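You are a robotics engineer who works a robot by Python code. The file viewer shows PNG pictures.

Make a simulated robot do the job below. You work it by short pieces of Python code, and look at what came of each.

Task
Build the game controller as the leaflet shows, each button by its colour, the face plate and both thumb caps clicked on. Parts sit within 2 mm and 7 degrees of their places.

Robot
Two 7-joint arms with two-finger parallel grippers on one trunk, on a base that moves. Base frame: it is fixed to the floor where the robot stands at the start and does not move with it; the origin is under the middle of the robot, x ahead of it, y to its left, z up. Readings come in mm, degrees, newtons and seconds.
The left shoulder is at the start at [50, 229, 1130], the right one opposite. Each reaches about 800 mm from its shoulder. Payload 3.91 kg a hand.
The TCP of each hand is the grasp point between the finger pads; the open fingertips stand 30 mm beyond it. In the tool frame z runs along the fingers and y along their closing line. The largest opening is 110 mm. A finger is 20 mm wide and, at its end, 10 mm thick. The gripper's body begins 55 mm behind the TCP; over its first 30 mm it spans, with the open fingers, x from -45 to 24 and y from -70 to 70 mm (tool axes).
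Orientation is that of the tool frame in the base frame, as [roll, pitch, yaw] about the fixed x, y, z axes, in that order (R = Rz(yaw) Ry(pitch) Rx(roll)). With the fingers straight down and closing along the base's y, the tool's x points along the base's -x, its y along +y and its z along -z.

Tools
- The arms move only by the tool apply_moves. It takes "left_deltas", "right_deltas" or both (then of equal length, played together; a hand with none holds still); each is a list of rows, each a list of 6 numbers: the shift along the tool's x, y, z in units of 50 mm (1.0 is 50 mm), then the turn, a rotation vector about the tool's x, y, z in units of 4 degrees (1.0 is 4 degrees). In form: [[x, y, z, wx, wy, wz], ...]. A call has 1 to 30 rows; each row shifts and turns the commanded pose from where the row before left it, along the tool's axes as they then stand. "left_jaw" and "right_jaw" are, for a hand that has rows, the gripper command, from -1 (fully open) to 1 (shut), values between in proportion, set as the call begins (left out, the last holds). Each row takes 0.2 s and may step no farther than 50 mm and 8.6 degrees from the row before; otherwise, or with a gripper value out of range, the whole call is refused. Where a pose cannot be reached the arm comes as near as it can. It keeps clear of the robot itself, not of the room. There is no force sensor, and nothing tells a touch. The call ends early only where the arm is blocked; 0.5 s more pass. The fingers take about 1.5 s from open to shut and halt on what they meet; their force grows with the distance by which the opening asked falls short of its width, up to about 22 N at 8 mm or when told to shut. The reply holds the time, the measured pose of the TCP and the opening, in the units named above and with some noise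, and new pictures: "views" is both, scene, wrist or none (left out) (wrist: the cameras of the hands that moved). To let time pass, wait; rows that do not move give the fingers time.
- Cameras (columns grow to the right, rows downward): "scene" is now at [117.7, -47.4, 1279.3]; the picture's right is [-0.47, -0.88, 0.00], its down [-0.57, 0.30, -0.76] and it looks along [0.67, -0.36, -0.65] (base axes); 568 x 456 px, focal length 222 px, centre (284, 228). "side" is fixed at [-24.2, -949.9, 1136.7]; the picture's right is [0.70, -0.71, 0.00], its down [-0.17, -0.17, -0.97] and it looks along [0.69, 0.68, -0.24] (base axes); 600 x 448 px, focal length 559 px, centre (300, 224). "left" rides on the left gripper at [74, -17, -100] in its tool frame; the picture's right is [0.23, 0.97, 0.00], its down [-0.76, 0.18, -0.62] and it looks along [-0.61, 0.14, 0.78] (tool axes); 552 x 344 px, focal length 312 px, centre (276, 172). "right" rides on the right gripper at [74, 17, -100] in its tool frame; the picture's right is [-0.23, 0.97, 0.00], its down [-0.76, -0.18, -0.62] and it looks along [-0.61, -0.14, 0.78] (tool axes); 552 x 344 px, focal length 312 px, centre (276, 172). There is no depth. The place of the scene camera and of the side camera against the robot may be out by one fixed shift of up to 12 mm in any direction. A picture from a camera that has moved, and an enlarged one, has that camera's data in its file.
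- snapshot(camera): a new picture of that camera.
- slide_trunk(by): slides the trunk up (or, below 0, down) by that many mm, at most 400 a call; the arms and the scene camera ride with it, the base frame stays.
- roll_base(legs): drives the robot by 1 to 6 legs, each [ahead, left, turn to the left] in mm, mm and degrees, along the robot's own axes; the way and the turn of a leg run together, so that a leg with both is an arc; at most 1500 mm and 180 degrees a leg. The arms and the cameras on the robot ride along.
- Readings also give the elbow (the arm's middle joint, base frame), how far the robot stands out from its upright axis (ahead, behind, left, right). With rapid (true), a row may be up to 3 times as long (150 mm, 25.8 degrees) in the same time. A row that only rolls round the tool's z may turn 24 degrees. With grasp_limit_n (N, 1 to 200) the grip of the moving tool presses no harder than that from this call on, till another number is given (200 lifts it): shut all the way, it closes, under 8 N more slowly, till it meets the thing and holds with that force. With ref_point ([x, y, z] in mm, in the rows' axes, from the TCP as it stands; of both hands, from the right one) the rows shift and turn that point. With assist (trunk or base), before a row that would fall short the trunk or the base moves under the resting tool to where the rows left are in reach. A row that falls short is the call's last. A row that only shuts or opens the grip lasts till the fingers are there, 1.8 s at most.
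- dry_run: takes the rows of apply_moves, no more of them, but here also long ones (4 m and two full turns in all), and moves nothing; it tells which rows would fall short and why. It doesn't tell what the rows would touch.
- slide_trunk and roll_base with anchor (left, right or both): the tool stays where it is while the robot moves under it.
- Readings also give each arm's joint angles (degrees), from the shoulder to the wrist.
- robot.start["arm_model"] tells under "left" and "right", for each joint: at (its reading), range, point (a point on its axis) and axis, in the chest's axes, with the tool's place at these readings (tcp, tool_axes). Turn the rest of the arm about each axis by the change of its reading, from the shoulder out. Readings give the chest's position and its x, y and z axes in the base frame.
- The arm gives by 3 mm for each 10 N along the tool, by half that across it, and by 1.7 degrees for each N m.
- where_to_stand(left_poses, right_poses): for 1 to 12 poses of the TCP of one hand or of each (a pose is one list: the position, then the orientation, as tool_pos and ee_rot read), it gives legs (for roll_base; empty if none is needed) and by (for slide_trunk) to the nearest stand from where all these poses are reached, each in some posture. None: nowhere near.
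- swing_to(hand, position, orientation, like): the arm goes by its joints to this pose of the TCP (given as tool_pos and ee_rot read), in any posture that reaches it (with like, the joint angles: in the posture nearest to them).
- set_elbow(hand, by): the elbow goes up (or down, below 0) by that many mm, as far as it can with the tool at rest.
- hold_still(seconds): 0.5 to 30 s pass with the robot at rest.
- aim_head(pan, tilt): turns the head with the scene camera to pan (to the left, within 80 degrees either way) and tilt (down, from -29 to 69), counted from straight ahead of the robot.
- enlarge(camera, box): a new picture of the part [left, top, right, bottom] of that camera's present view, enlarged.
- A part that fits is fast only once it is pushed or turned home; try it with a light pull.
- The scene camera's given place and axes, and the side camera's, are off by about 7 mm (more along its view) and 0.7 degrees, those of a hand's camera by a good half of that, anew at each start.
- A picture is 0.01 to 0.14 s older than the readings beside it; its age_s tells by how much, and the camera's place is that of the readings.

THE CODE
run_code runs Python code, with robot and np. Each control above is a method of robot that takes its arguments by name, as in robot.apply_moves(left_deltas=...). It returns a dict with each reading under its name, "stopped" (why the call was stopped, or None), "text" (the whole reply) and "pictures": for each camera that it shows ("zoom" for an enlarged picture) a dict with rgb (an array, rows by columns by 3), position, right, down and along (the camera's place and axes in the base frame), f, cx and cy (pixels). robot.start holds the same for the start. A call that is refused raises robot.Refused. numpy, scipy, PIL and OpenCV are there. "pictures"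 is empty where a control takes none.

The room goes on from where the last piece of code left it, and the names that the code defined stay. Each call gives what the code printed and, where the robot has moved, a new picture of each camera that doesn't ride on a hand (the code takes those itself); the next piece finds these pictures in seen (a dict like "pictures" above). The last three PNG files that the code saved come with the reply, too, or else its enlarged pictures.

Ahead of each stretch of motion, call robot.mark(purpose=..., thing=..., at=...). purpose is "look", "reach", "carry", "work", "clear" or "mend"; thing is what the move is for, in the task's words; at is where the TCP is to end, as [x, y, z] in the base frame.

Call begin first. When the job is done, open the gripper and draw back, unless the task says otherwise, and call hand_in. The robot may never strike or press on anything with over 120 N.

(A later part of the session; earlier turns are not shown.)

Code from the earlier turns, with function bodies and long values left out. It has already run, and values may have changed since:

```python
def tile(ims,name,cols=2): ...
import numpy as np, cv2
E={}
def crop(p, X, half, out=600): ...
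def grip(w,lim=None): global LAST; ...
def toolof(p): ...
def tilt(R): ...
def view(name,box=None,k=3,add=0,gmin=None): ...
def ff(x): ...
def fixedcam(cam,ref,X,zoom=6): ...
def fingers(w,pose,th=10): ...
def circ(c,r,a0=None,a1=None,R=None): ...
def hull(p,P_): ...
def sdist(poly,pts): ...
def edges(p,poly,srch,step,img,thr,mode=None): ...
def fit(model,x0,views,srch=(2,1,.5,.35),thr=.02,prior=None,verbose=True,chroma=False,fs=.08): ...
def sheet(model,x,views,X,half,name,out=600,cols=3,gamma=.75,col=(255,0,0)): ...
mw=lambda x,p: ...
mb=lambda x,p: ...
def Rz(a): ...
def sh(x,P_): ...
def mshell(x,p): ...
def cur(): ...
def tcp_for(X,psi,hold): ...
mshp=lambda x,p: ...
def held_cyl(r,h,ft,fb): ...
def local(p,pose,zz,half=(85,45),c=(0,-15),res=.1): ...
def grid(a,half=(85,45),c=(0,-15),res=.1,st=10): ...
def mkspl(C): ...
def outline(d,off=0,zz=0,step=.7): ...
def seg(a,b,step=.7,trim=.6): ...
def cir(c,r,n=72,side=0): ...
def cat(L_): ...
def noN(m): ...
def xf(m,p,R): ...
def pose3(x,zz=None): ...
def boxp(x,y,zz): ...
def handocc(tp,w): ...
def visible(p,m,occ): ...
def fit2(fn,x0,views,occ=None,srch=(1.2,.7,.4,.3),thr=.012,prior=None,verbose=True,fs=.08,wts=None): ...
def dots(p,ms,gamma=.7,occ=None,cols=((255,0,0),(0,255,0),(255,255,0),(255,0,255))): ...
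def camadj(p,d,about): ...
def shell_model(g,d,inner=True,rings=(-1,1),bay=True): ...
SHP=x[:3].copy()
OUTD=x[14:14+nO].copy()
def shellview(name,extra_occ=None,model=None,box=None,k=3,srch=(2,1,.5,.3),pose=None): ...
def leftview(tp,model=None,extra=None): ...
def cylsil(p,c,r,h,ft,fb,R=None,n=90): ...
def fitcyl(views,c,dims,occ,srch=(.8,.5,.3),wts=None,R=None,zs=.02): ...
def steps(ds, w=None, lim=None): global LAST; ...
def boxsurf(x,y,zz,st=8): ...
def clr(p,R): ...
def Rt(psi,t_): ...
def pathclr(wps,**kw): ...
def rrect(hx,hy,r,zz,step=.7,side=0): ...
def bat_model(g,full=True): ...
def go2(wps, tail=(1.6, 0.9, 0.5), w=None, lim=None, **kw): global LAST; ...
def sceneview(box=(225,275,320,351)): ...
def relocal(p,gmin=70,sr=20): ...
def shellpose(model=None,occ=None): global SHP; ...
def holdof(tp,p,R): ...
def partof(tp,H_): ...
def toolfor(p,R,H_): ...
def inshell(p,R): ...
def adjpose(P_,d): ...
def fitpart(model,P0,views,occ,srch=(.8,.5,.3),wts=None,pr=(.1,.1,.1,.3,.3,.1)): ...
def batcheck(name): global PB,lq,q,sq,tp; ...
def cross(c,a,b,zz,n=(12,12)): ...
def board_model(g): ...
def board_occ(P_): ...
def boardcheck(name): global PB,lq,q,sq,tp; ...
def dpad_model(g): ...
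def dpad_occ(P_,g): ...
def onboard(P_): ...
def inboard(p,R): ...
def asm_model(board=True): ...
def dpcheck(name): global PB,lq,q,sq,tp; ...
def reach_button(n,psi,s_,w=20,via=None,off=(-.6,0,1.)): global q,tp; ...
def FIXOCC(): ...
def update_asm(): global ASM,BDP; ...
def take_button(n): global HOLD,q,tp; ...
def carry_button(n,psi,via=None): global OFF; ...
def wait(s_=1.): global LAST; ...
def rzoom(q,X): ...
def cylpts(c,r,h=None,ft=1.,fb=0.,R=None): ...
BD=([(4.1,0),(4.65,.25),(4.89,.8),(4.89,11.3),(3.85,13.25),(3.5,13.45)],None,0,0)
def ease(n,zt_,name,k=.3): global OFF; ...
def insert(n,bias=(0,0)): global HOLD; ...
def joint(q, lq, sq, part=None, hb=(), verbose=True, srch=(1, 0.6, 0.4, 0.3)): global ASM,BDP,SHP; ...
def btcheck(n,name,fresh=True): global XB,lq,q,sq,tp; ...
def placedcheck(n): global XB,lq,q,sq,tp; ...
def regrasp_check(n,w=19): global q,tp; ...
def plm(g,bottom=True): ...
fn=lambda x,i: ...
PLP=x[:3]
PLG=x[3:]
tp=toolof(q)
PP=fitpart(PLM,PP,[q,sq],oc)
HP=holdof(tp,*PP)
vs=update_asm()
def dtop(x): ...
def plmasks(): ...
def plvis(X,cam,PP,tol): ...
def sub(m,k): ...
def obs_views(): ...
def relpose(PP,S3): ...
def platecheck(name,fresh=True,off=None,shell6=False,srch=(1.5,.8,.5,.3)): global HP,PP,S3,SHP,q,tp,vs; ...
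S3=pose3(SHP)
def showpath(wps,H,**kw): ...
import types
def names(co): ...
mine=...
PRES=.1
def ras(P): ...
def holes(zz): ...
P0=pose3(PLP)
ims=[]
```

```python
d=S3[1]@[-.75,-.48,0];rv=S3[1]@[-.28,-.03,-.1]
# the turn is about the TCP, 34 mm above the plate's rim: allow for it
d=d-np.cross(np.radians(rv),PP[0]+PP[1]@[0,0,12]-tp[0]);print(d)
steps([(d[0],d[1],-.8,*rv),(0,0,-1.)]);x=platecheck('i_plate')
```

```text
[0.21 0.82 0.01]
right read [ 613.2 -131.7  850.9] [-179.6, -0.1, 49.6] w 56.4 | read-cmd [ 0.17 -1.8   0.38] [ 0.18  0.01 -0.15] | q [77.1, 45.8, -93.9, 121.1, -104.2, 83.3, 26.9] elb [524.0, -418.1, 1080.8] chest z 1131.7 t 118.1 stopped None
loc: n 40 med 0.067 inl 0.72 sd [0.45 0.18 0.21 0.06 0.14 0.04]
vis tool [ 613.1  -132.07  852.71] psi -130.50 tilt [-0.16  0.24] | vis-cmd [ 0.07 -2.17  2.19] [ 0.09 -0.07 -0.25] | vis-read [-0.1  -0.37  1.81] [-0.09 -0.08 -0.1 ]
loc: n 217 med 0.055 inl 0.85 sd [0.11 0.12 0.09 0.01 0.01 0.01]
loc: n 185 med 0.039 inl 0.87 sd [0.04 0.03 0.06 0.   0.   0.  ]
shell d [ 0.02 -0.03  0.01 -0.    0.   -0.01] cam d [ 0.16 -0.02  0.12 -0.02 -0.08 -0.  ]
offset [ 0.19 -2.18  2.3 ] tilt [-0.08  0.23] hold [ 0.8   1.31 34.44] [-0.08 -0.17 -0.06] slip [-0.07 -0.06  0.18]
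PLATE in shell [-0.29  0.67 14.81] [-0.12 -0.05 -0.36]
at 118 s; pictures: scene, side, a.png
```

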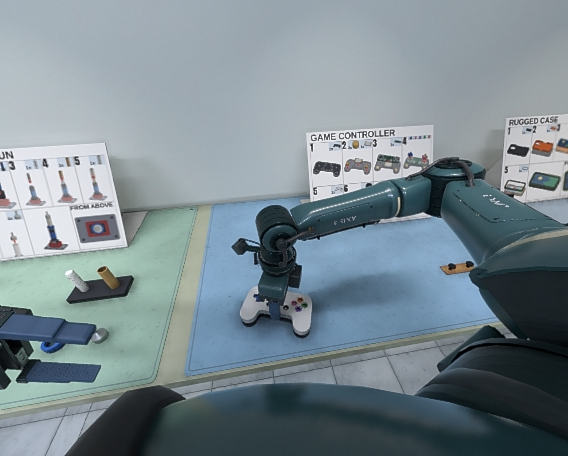

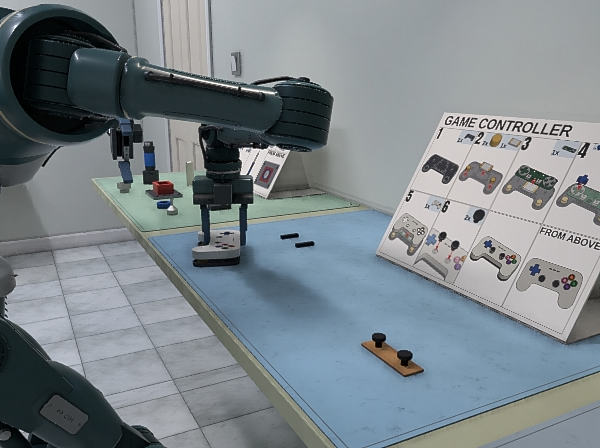

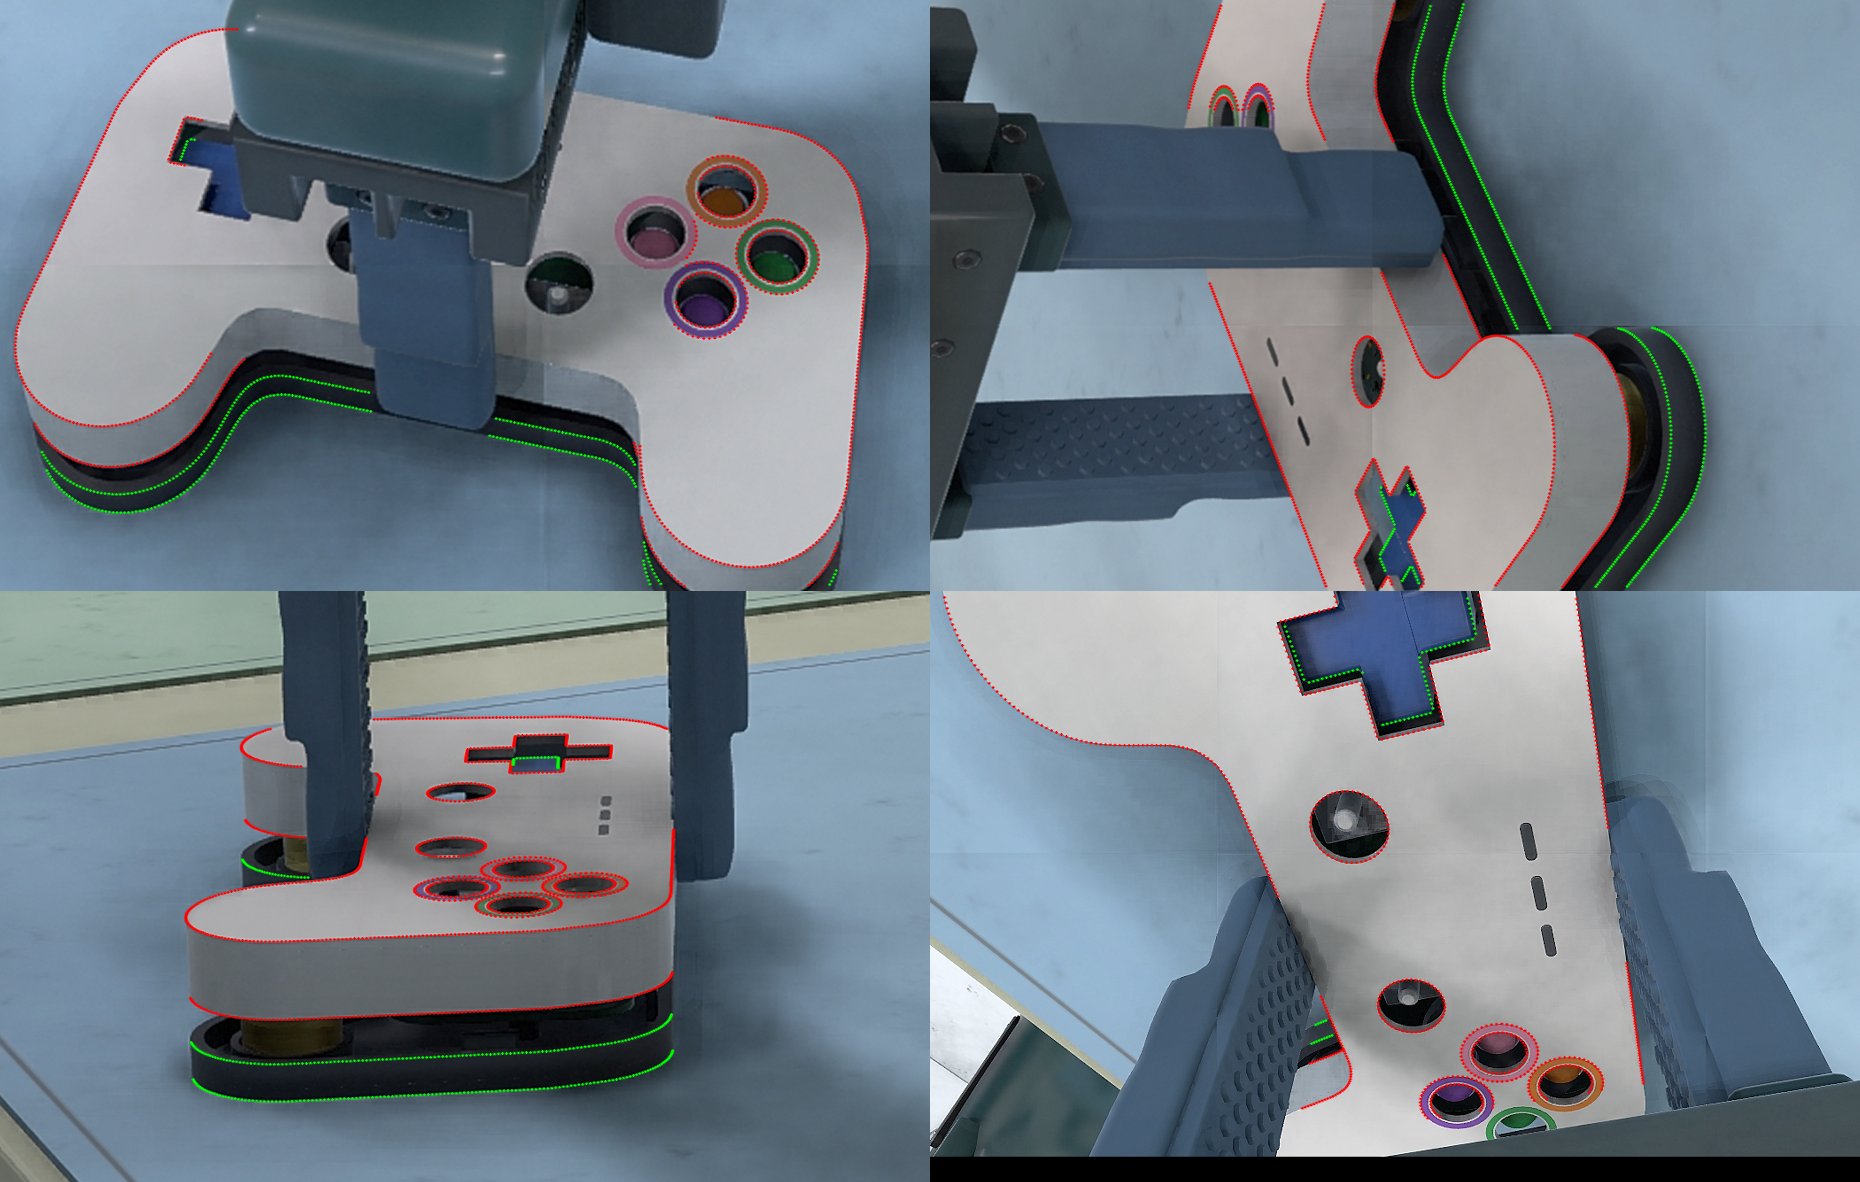

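```python
d=S3[1]@[.05,-.48,0]
steps([(d[0],d[1],-.6,.2),(0,0,-.9),(0,0,-.9),(0,0,-.8)]);x=platecheck('j_plate')
```

```text
right read [ 613.7 -129.9  847.1] [-179.6, 0.1, 50.0] w 56.4 | read-cmd [ 1.07 -0.27 -0.22] [0.02 0.14 0.05] | q [76.7, 45.5, -94.1, 120.9, -104.7, 83.0, 26.6] elb [523.2, -420.7, 1077.4] chest z 1131.7 t 119.1 stopped None
loc: n 40 med 0.069 inl 0.75 sd [0.45 0.2  0.23 0.07 0.14 0.04]
vis tool [ 612.47 -130.83  849.2 ] psi -129.90 tilt [0.01 0.23] | vis-cmd [-0.16 -1.2   1.88] [ 0.07 -0.24  0.15] | vis-read [-1.23 -0.93  2.1 ] [ 0.05 -0.38  0.1 ]
loc: n 213 med 0.050 inl 0.87 sd [0.1  0.11 0.09 0.01 0.01 0.01]
loc: n 188 med 0.041 inl 0.89 sd [0.05 0.03 0.06 0.01 0.   0.  ]
shell d [ 0.03 -0.02  0.01  0.    0.01 -0.01] cam d [ 0.35 -0.05  0.05  0.    0.16 -0.13]
offset [ 0.27 -1.26  1.92] tilt [-0.15  0.23] hold [ 0.79  1.32 34.42] [-0.15 -0.14 -0.07] slip [-0.08 -0.04  0.16]
PLATE in shell [-0.95 -0.37 11.24] [-0.11 -0.06  0.12]
at 119 s; pictures: scene, side, a.png
```

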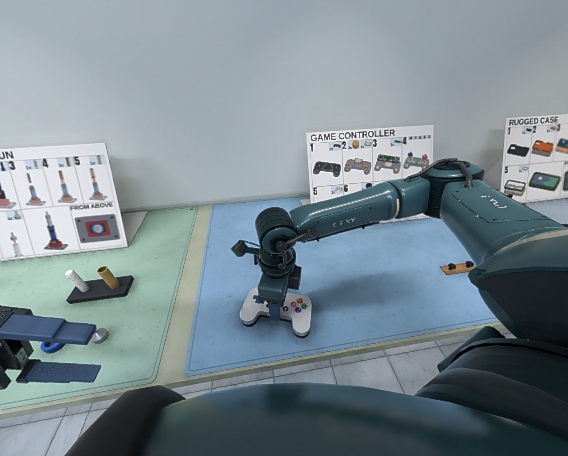

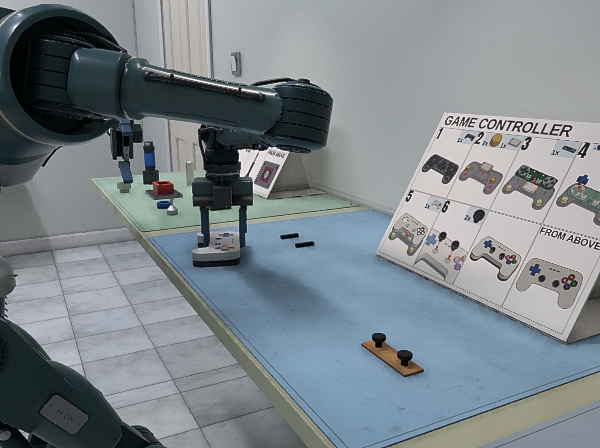

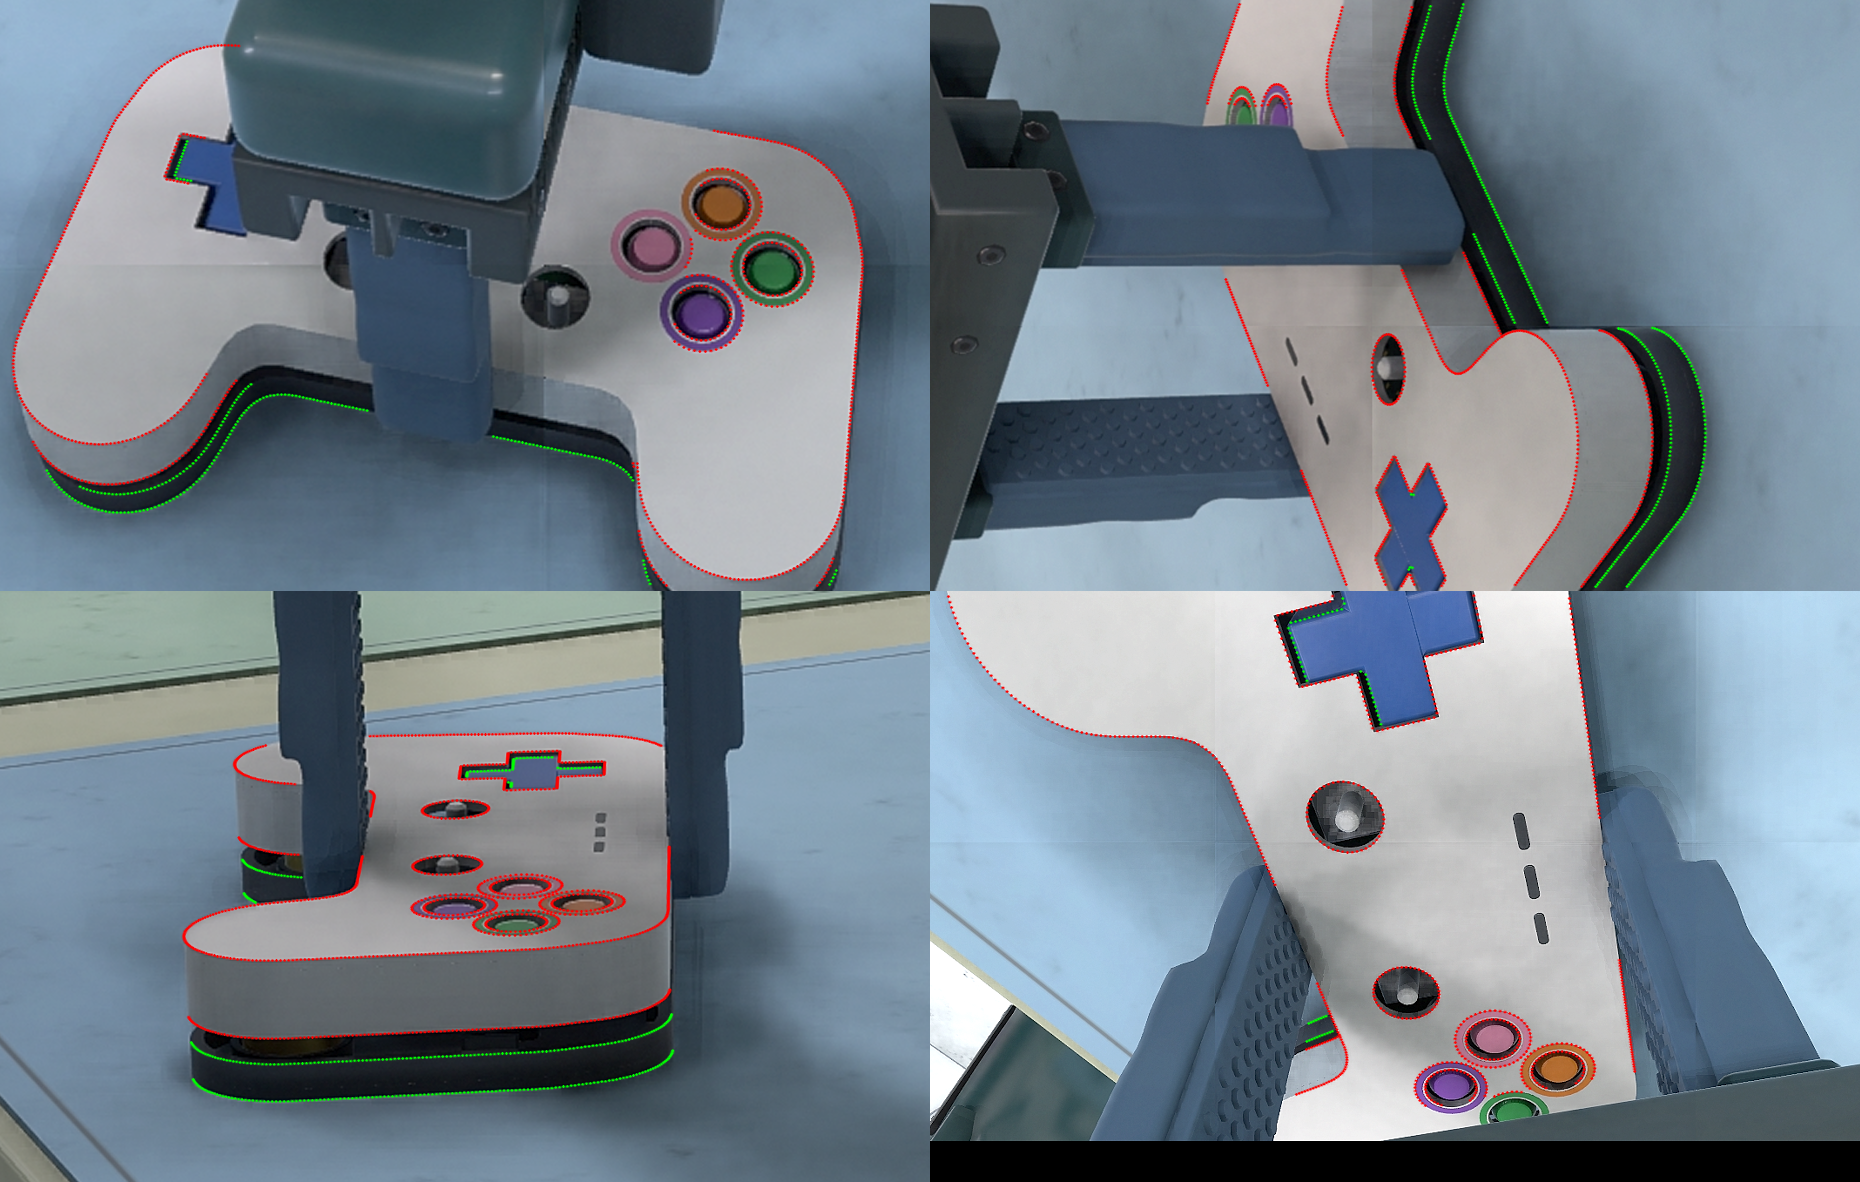

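```python
d=S3[1]@[.6,.3,0]
steps([(d[0],d[1],-.4,-.07),(0,0,-.9),(0,0,-.9),(0,0,-.9)]);x=platecheck('k_plate')
```

```text
right read [ 613.6 -132.5  845.8] [-179.6, 0.1, 49.9] w 56.4 | read-cmd [ 1.13 -2.22  1.58] [0.02 0.14 0.02] | q [76.4, 45.7, -94.3, 120.9, -105.1, 82.7, 26.5] elb [522.8, -416.2, 1077.8] chest z 1131.7 t 120.0 stopped None
loc: n 34 med 0.051 inl 0.81 sd [0.32 0.19 0.16 0.06 0.1  0.03]
vis tool [ 612.05 -131.85  846.89] psi -130.00 tilt [-0.04  0.33] | vis-cmd [-0.42 -1.57  2.67] [ 0.17 -0.2   0.12] | vis-read [-1.55  0.65  1.09] [ 0.15 -0.34  0.1 ]
loc: n 212 med 0.051 inl 0.86 sd [0.1  0.1  0.08 0.01 0.01 0.01]
loc: n 201 med 0.044 inl 0.89 sd [0.05 0.03 0.06 0.01 0.   0.  ]
shell d [ 0.03 -0.02  0.01  0.    0.01  0.01] cam d [ 0.2  -0.02  0.03 -0.06  0.12 -0.04]
offset [-0.16 -1.56  2.7 ] tilt [-0.15  0.27] hold [ 0.82  1.33 34.38] [-0.18 -0.16 -0.08] slip [-0.05 -0.03  0.13]
PLATE in shell [ 0.11 -0.21  8.96] [-0.1  -0.05  0.11]
at 120 s; pictures: scene, side, a.png
```

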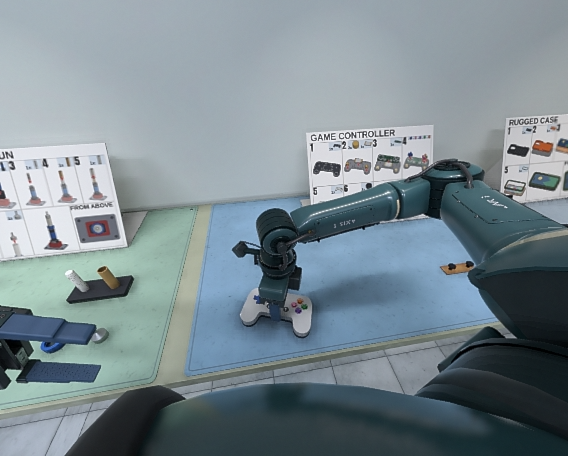

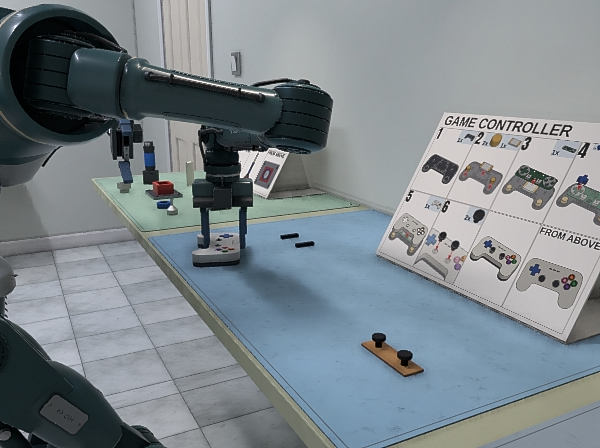

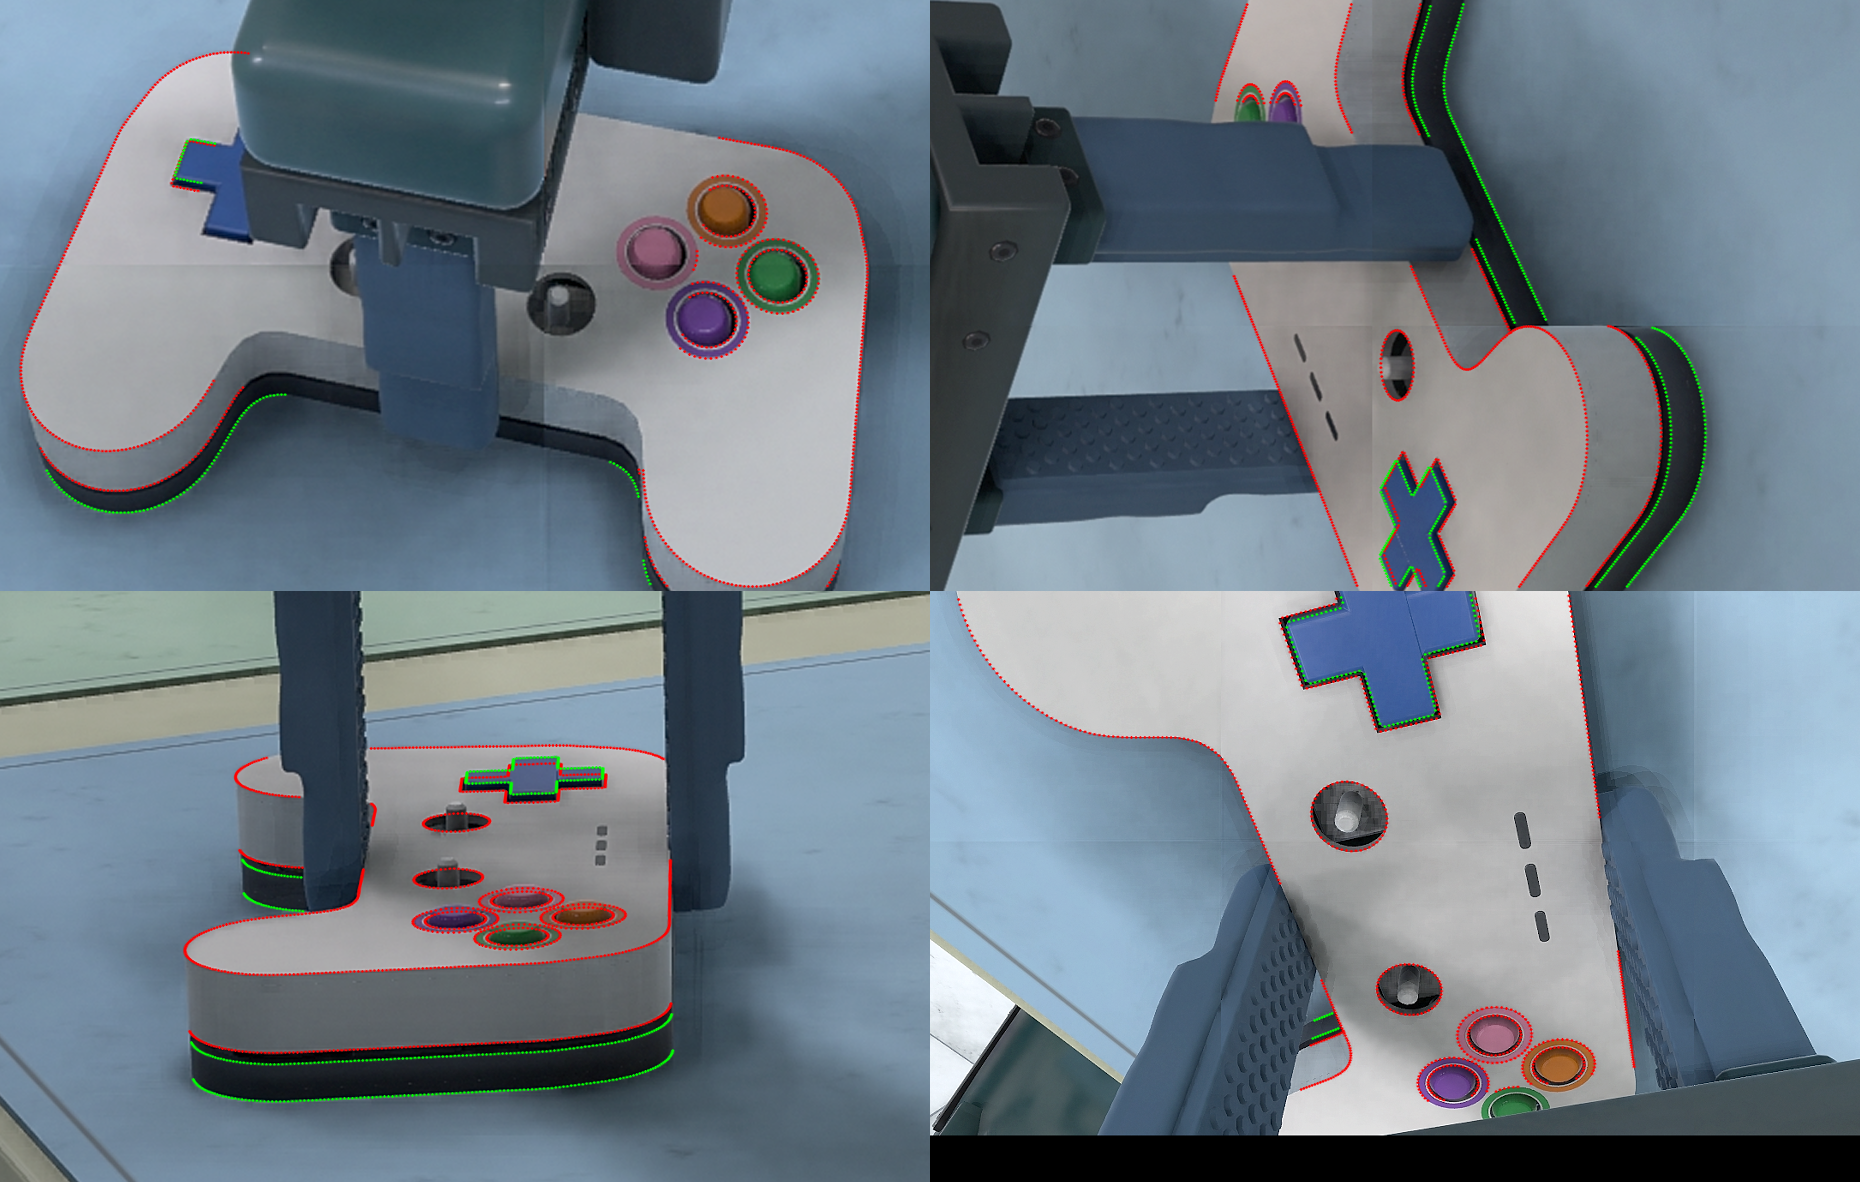

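```python
robot.mark(purpose='work',thing='face plate (press home)',at=list(cur()+[0,0,-7]))
d=S3[1]@[-.1,.15,0]
steps([(d[0],d[1],-1.,-.05),(0,0,-1.5),(0,0,-1.5),(0,0,-1.5),(0,0,-1.5)]);x=platecheck('l_plate')
```

```text
right read [ 612.1 -132.   844.3] [-179.6, 0.0, 50.0] w 56.4 | read-cmd [-0.55 -1.7   7.08] [0.1  0.07 0.17] | q [76.1, 45.6, -94.4, 120.6, -105.5, 82.5, 26.3] elb [523.3, -417.8, 1074.0] chest z 1132.6 t 121.2 stopped None
loc: n 41 med 0.077 inl 0.74 sd [0.48 0.24 0.23 0.08 0.16 0.04]
vis tool [ 612.32 -131.7   844.84] psi -130.00 tilt [-0.02  0.18] | vis-cmd [-0.33 -1.4   7.62] [ 0.02 -0.22  0.18] | vis-read [0.22 0.3  0.54] [-0.08 -0.29  0.  ]
loc: n 215 med 0.052 inl 0.87 sd [0.1  0.11 0.08 0.01 0.01 0.01]
loc: n 200 med 0.043 inl 0.86 sd [0.05 0.03 0.06 0.01 0.   0.  ]
shell d [ 0.05  0.    0.01 -0.    0.01  0.02] cam d [ 0.16 -0.08  0.13  0.08  0.03 -0.05]
offset [-0.15 -1.52  7.75] tilt [-0.05  0.26] hold [ 0.82  1.33 34.39] [-0.18 -0.17 -0.1 ] slip [-0.05 -0.03  0.13]
PLATE in shell [-0.03 -0.03  7.01] [-0.02 -0.    0.1 ]
at 121 s; pictures: scene, side, a.png
```

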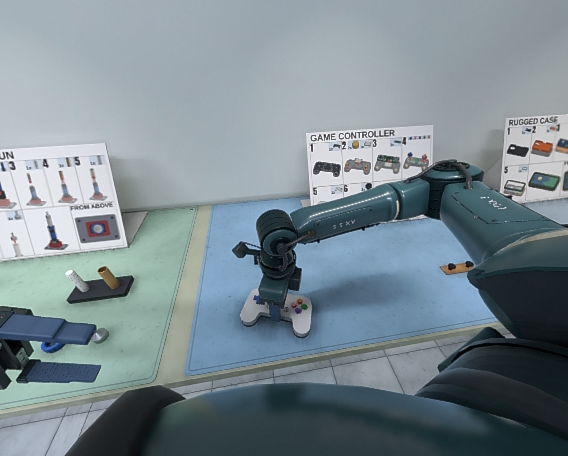

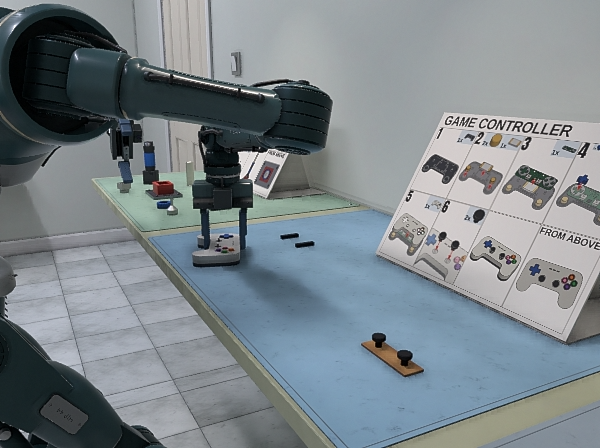

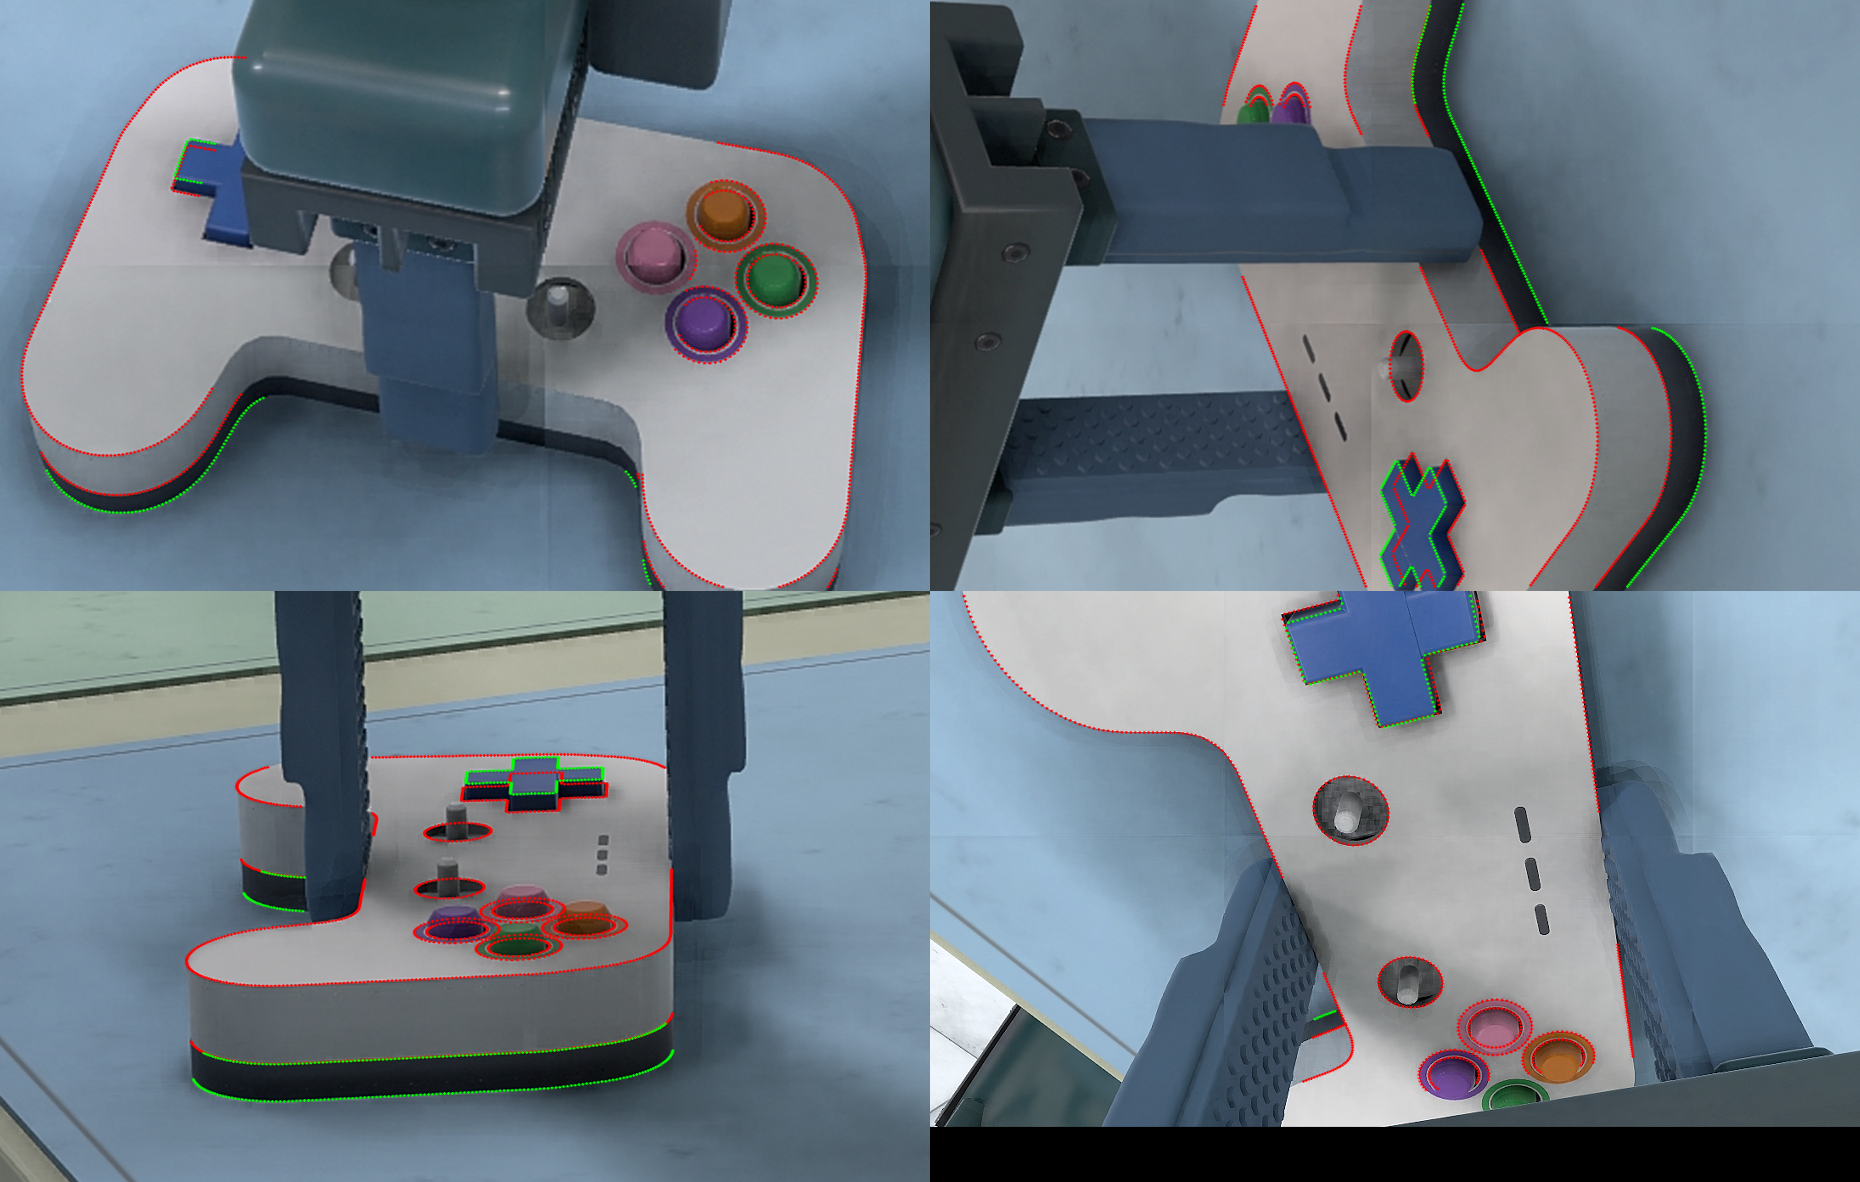

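```python
robot.mark(purpose='work',thing='face plate (light pull to check the click)',at=list(cur()+[0,0,8.7]))
steps([(0,0,3.),(0,0,3.),(0,0,1.7),(0,0,1.)])
q=view('m_plate');vs=obs_views()+[q];tp=toolof(q);PP=partof(tp,HP);print('plate by hand',relpose(PP,pose3(SHP)))
S0=pose3(SHP);lift=relpose(PP,S0)[0][2]-7.1
tile([dots(crop(v,sh(SHP,X),hf,930),[xf(outline(OUTD,0,0),*S0),xf(outline(OUTD,0,lift),*S0),xf(outline(OUTD,0,lift+7),*S0)],.6) for v,X,hf in((vs[2],[70,-15,6],(50,22)),(vs[1],[-55,-40,6],(35,22)),(vs[0],[-50,-45,6],(35,22)),(vs[0],[50,-45,6],(35,22)))],'a.png',2)
```

```text
right read [ 612.  -131.8  847.4] [-179.6, 0.1, 50.0] w 56.4 | read-cmd [-0.65 -1.5   1.48] [0.02 0.14 0.17] | q [76.4, 45.7, -94.0, 121.0, -105.0, 83.0, 26.5] elb [524.8, -418.3, 1077.2] chest z 1133.2 t 122.3 stopped None
loc: n 39 med 0.069 inl 0.74 sd [0.42 0.24 0.22 0.08 0.14 0.04]
vis tool [ 612.13 -131.86  848.38] psi -129.93 tilt [-0.01  0.2 ] | vis-cmd [-0.52 -1.56  2.46] [ 0.04 -0.22  0.25] | vis-read [ 0.13 -0.06  0.98] [ 0.02 -0.36  0.07]
loc: n 212 med 0.045 inl 0.86 sd [0.08 0.09 0.07 0.01 0.01 0.  ]
loc: n 204 med 0.041 inl 0.88 sd [0.04 0.03 0.06 0.   0.   0.  ]
plate by hand (array([ 0.17, -0.18, 10.56]), array([0.07, 0.01, 0.23]))
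at 122 s; pictures: scene, side, a.png
```

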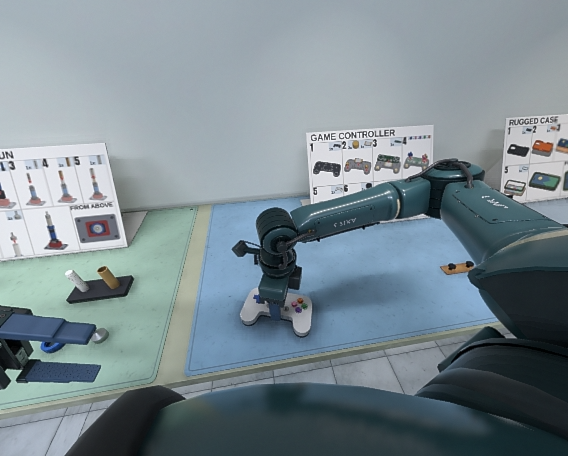

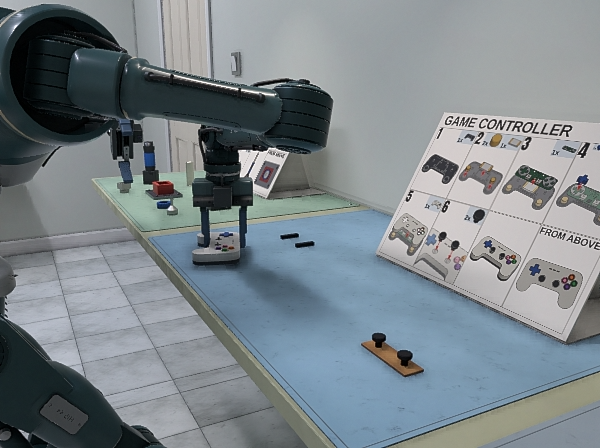

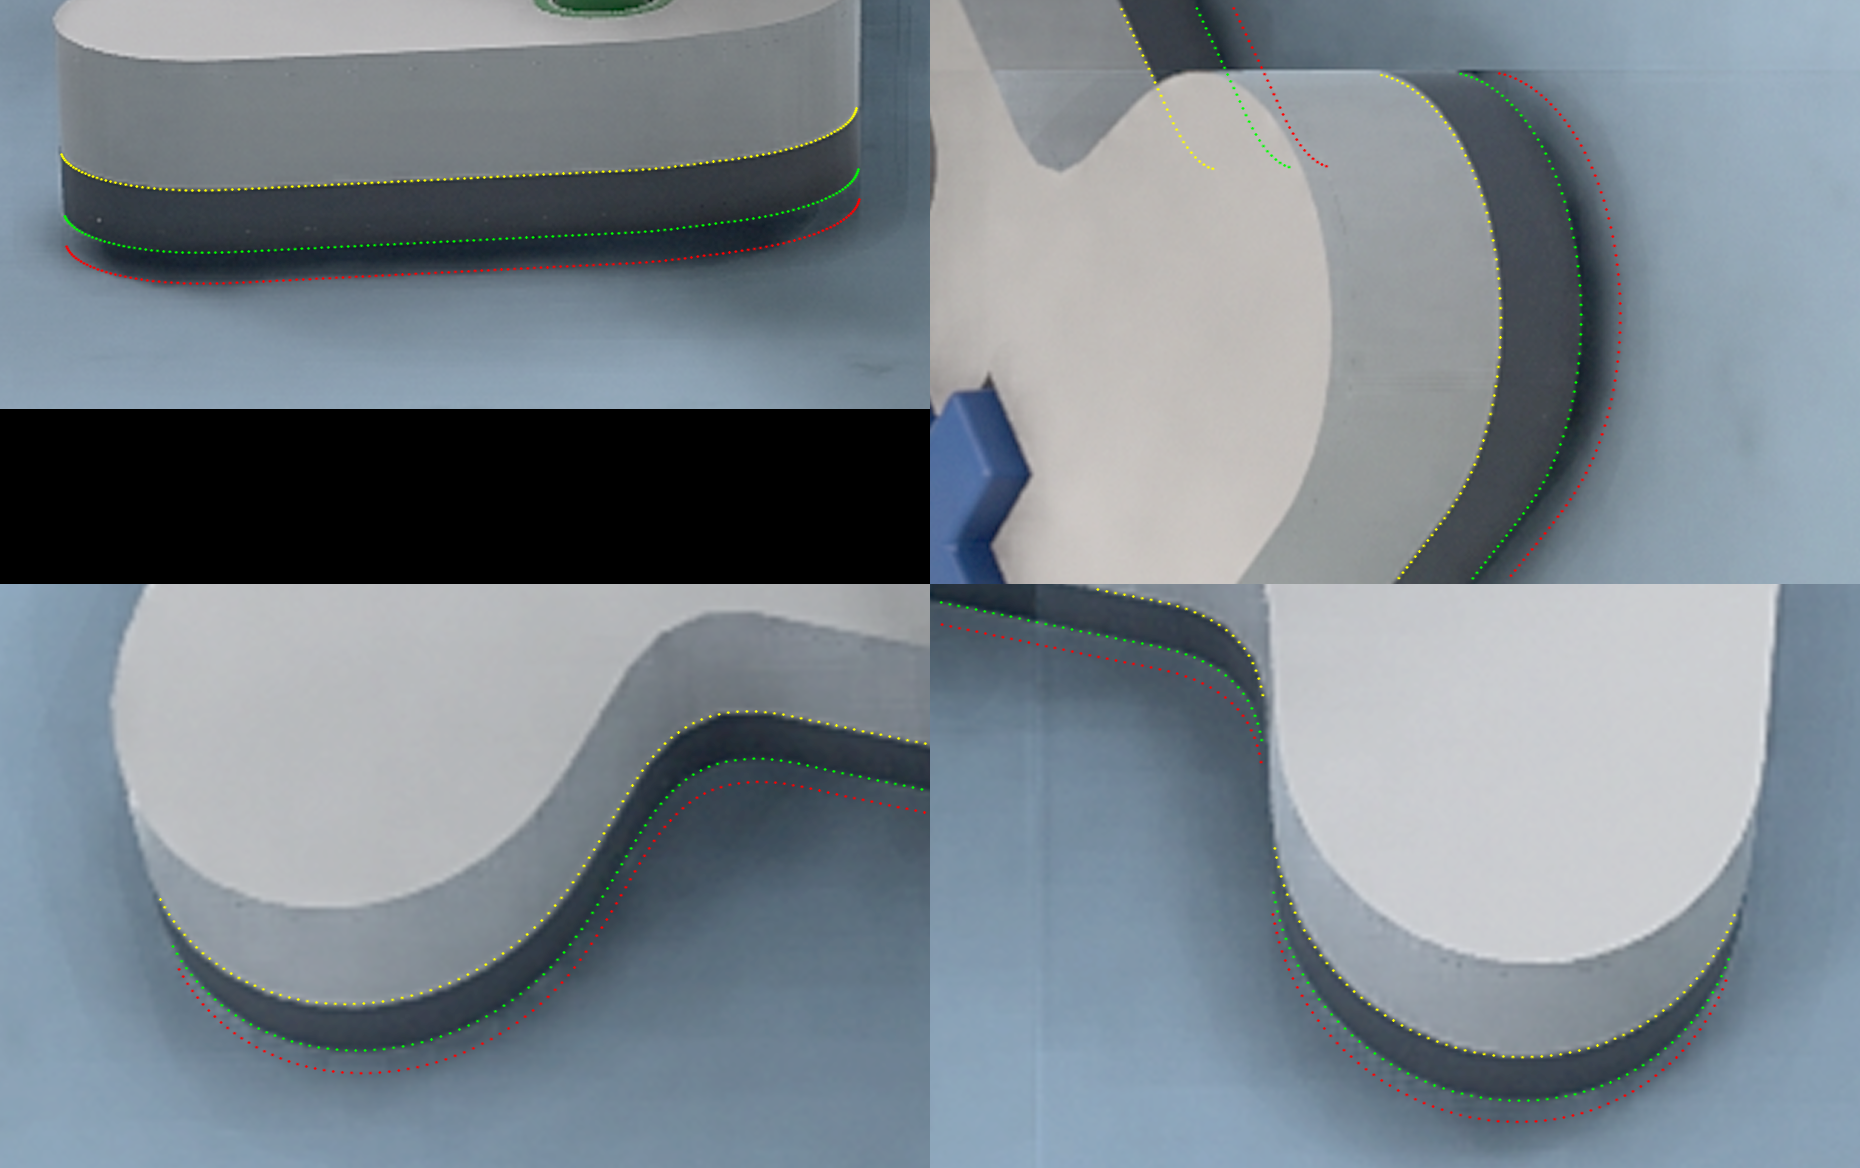

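```python
robot.mark(purpose='carry',thing='game controller (set back down)',at=list(cur()+[0,0,-4.2]))
steps([(0,0,-1.7),(0,0,-1.5),(0,0,-1.)])
robot.mark(purpose='clear',thing='face plate',at=list(cur()+[0,0,30]))
grip(66)
x=platecheck('n_plate')
print(S3)
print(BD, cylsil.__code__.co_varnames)
```

```text
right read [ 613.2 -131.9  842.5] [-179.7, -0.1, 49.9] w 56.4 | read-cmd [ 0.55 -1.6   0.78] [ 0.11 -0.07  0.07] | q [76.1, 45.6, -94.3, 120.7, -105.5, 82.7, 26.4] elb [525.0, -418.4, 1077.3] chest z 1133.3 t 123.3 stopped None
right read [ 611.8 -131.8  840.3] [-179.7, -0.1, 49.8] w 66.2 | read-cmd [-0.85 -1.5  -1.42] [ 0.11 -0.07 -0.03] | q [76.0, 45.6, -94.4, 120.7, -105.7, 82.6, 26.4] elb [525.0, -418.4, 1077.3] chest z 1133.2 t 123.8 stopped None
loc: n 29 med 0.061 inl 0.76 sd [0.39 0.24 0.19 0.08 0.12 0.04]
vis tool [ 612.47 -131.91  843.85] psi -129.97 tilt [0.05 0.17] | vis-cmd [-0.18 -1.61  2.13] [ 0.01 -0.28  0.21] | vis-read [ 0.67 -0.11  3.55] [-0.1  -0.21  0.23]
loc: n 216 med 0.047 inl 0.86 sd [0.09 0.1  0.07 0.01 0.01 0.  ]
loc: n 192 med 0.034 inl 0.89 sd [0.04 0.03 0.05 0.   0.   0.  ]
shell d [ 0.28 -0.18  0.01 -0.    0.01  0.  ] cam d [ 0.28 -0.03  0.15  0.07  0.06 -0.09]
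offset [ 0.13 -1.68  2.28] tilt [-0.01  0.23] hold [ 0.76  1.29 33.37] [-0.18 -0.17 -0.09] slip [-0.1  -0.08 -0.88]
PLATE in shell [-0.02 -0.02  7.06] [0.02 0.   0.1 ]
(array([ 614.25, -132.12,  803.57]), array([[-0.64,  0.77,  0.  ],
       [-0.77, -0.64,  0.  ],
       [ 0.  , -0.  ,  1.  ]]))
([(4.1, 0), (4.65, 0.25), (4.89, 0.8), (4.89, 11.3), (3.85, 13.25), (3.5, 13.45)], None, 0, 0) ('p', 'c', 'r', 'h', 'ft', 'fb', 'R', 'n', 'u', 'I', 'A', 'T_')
at 124 s; pictures: scene, side, a.png
```

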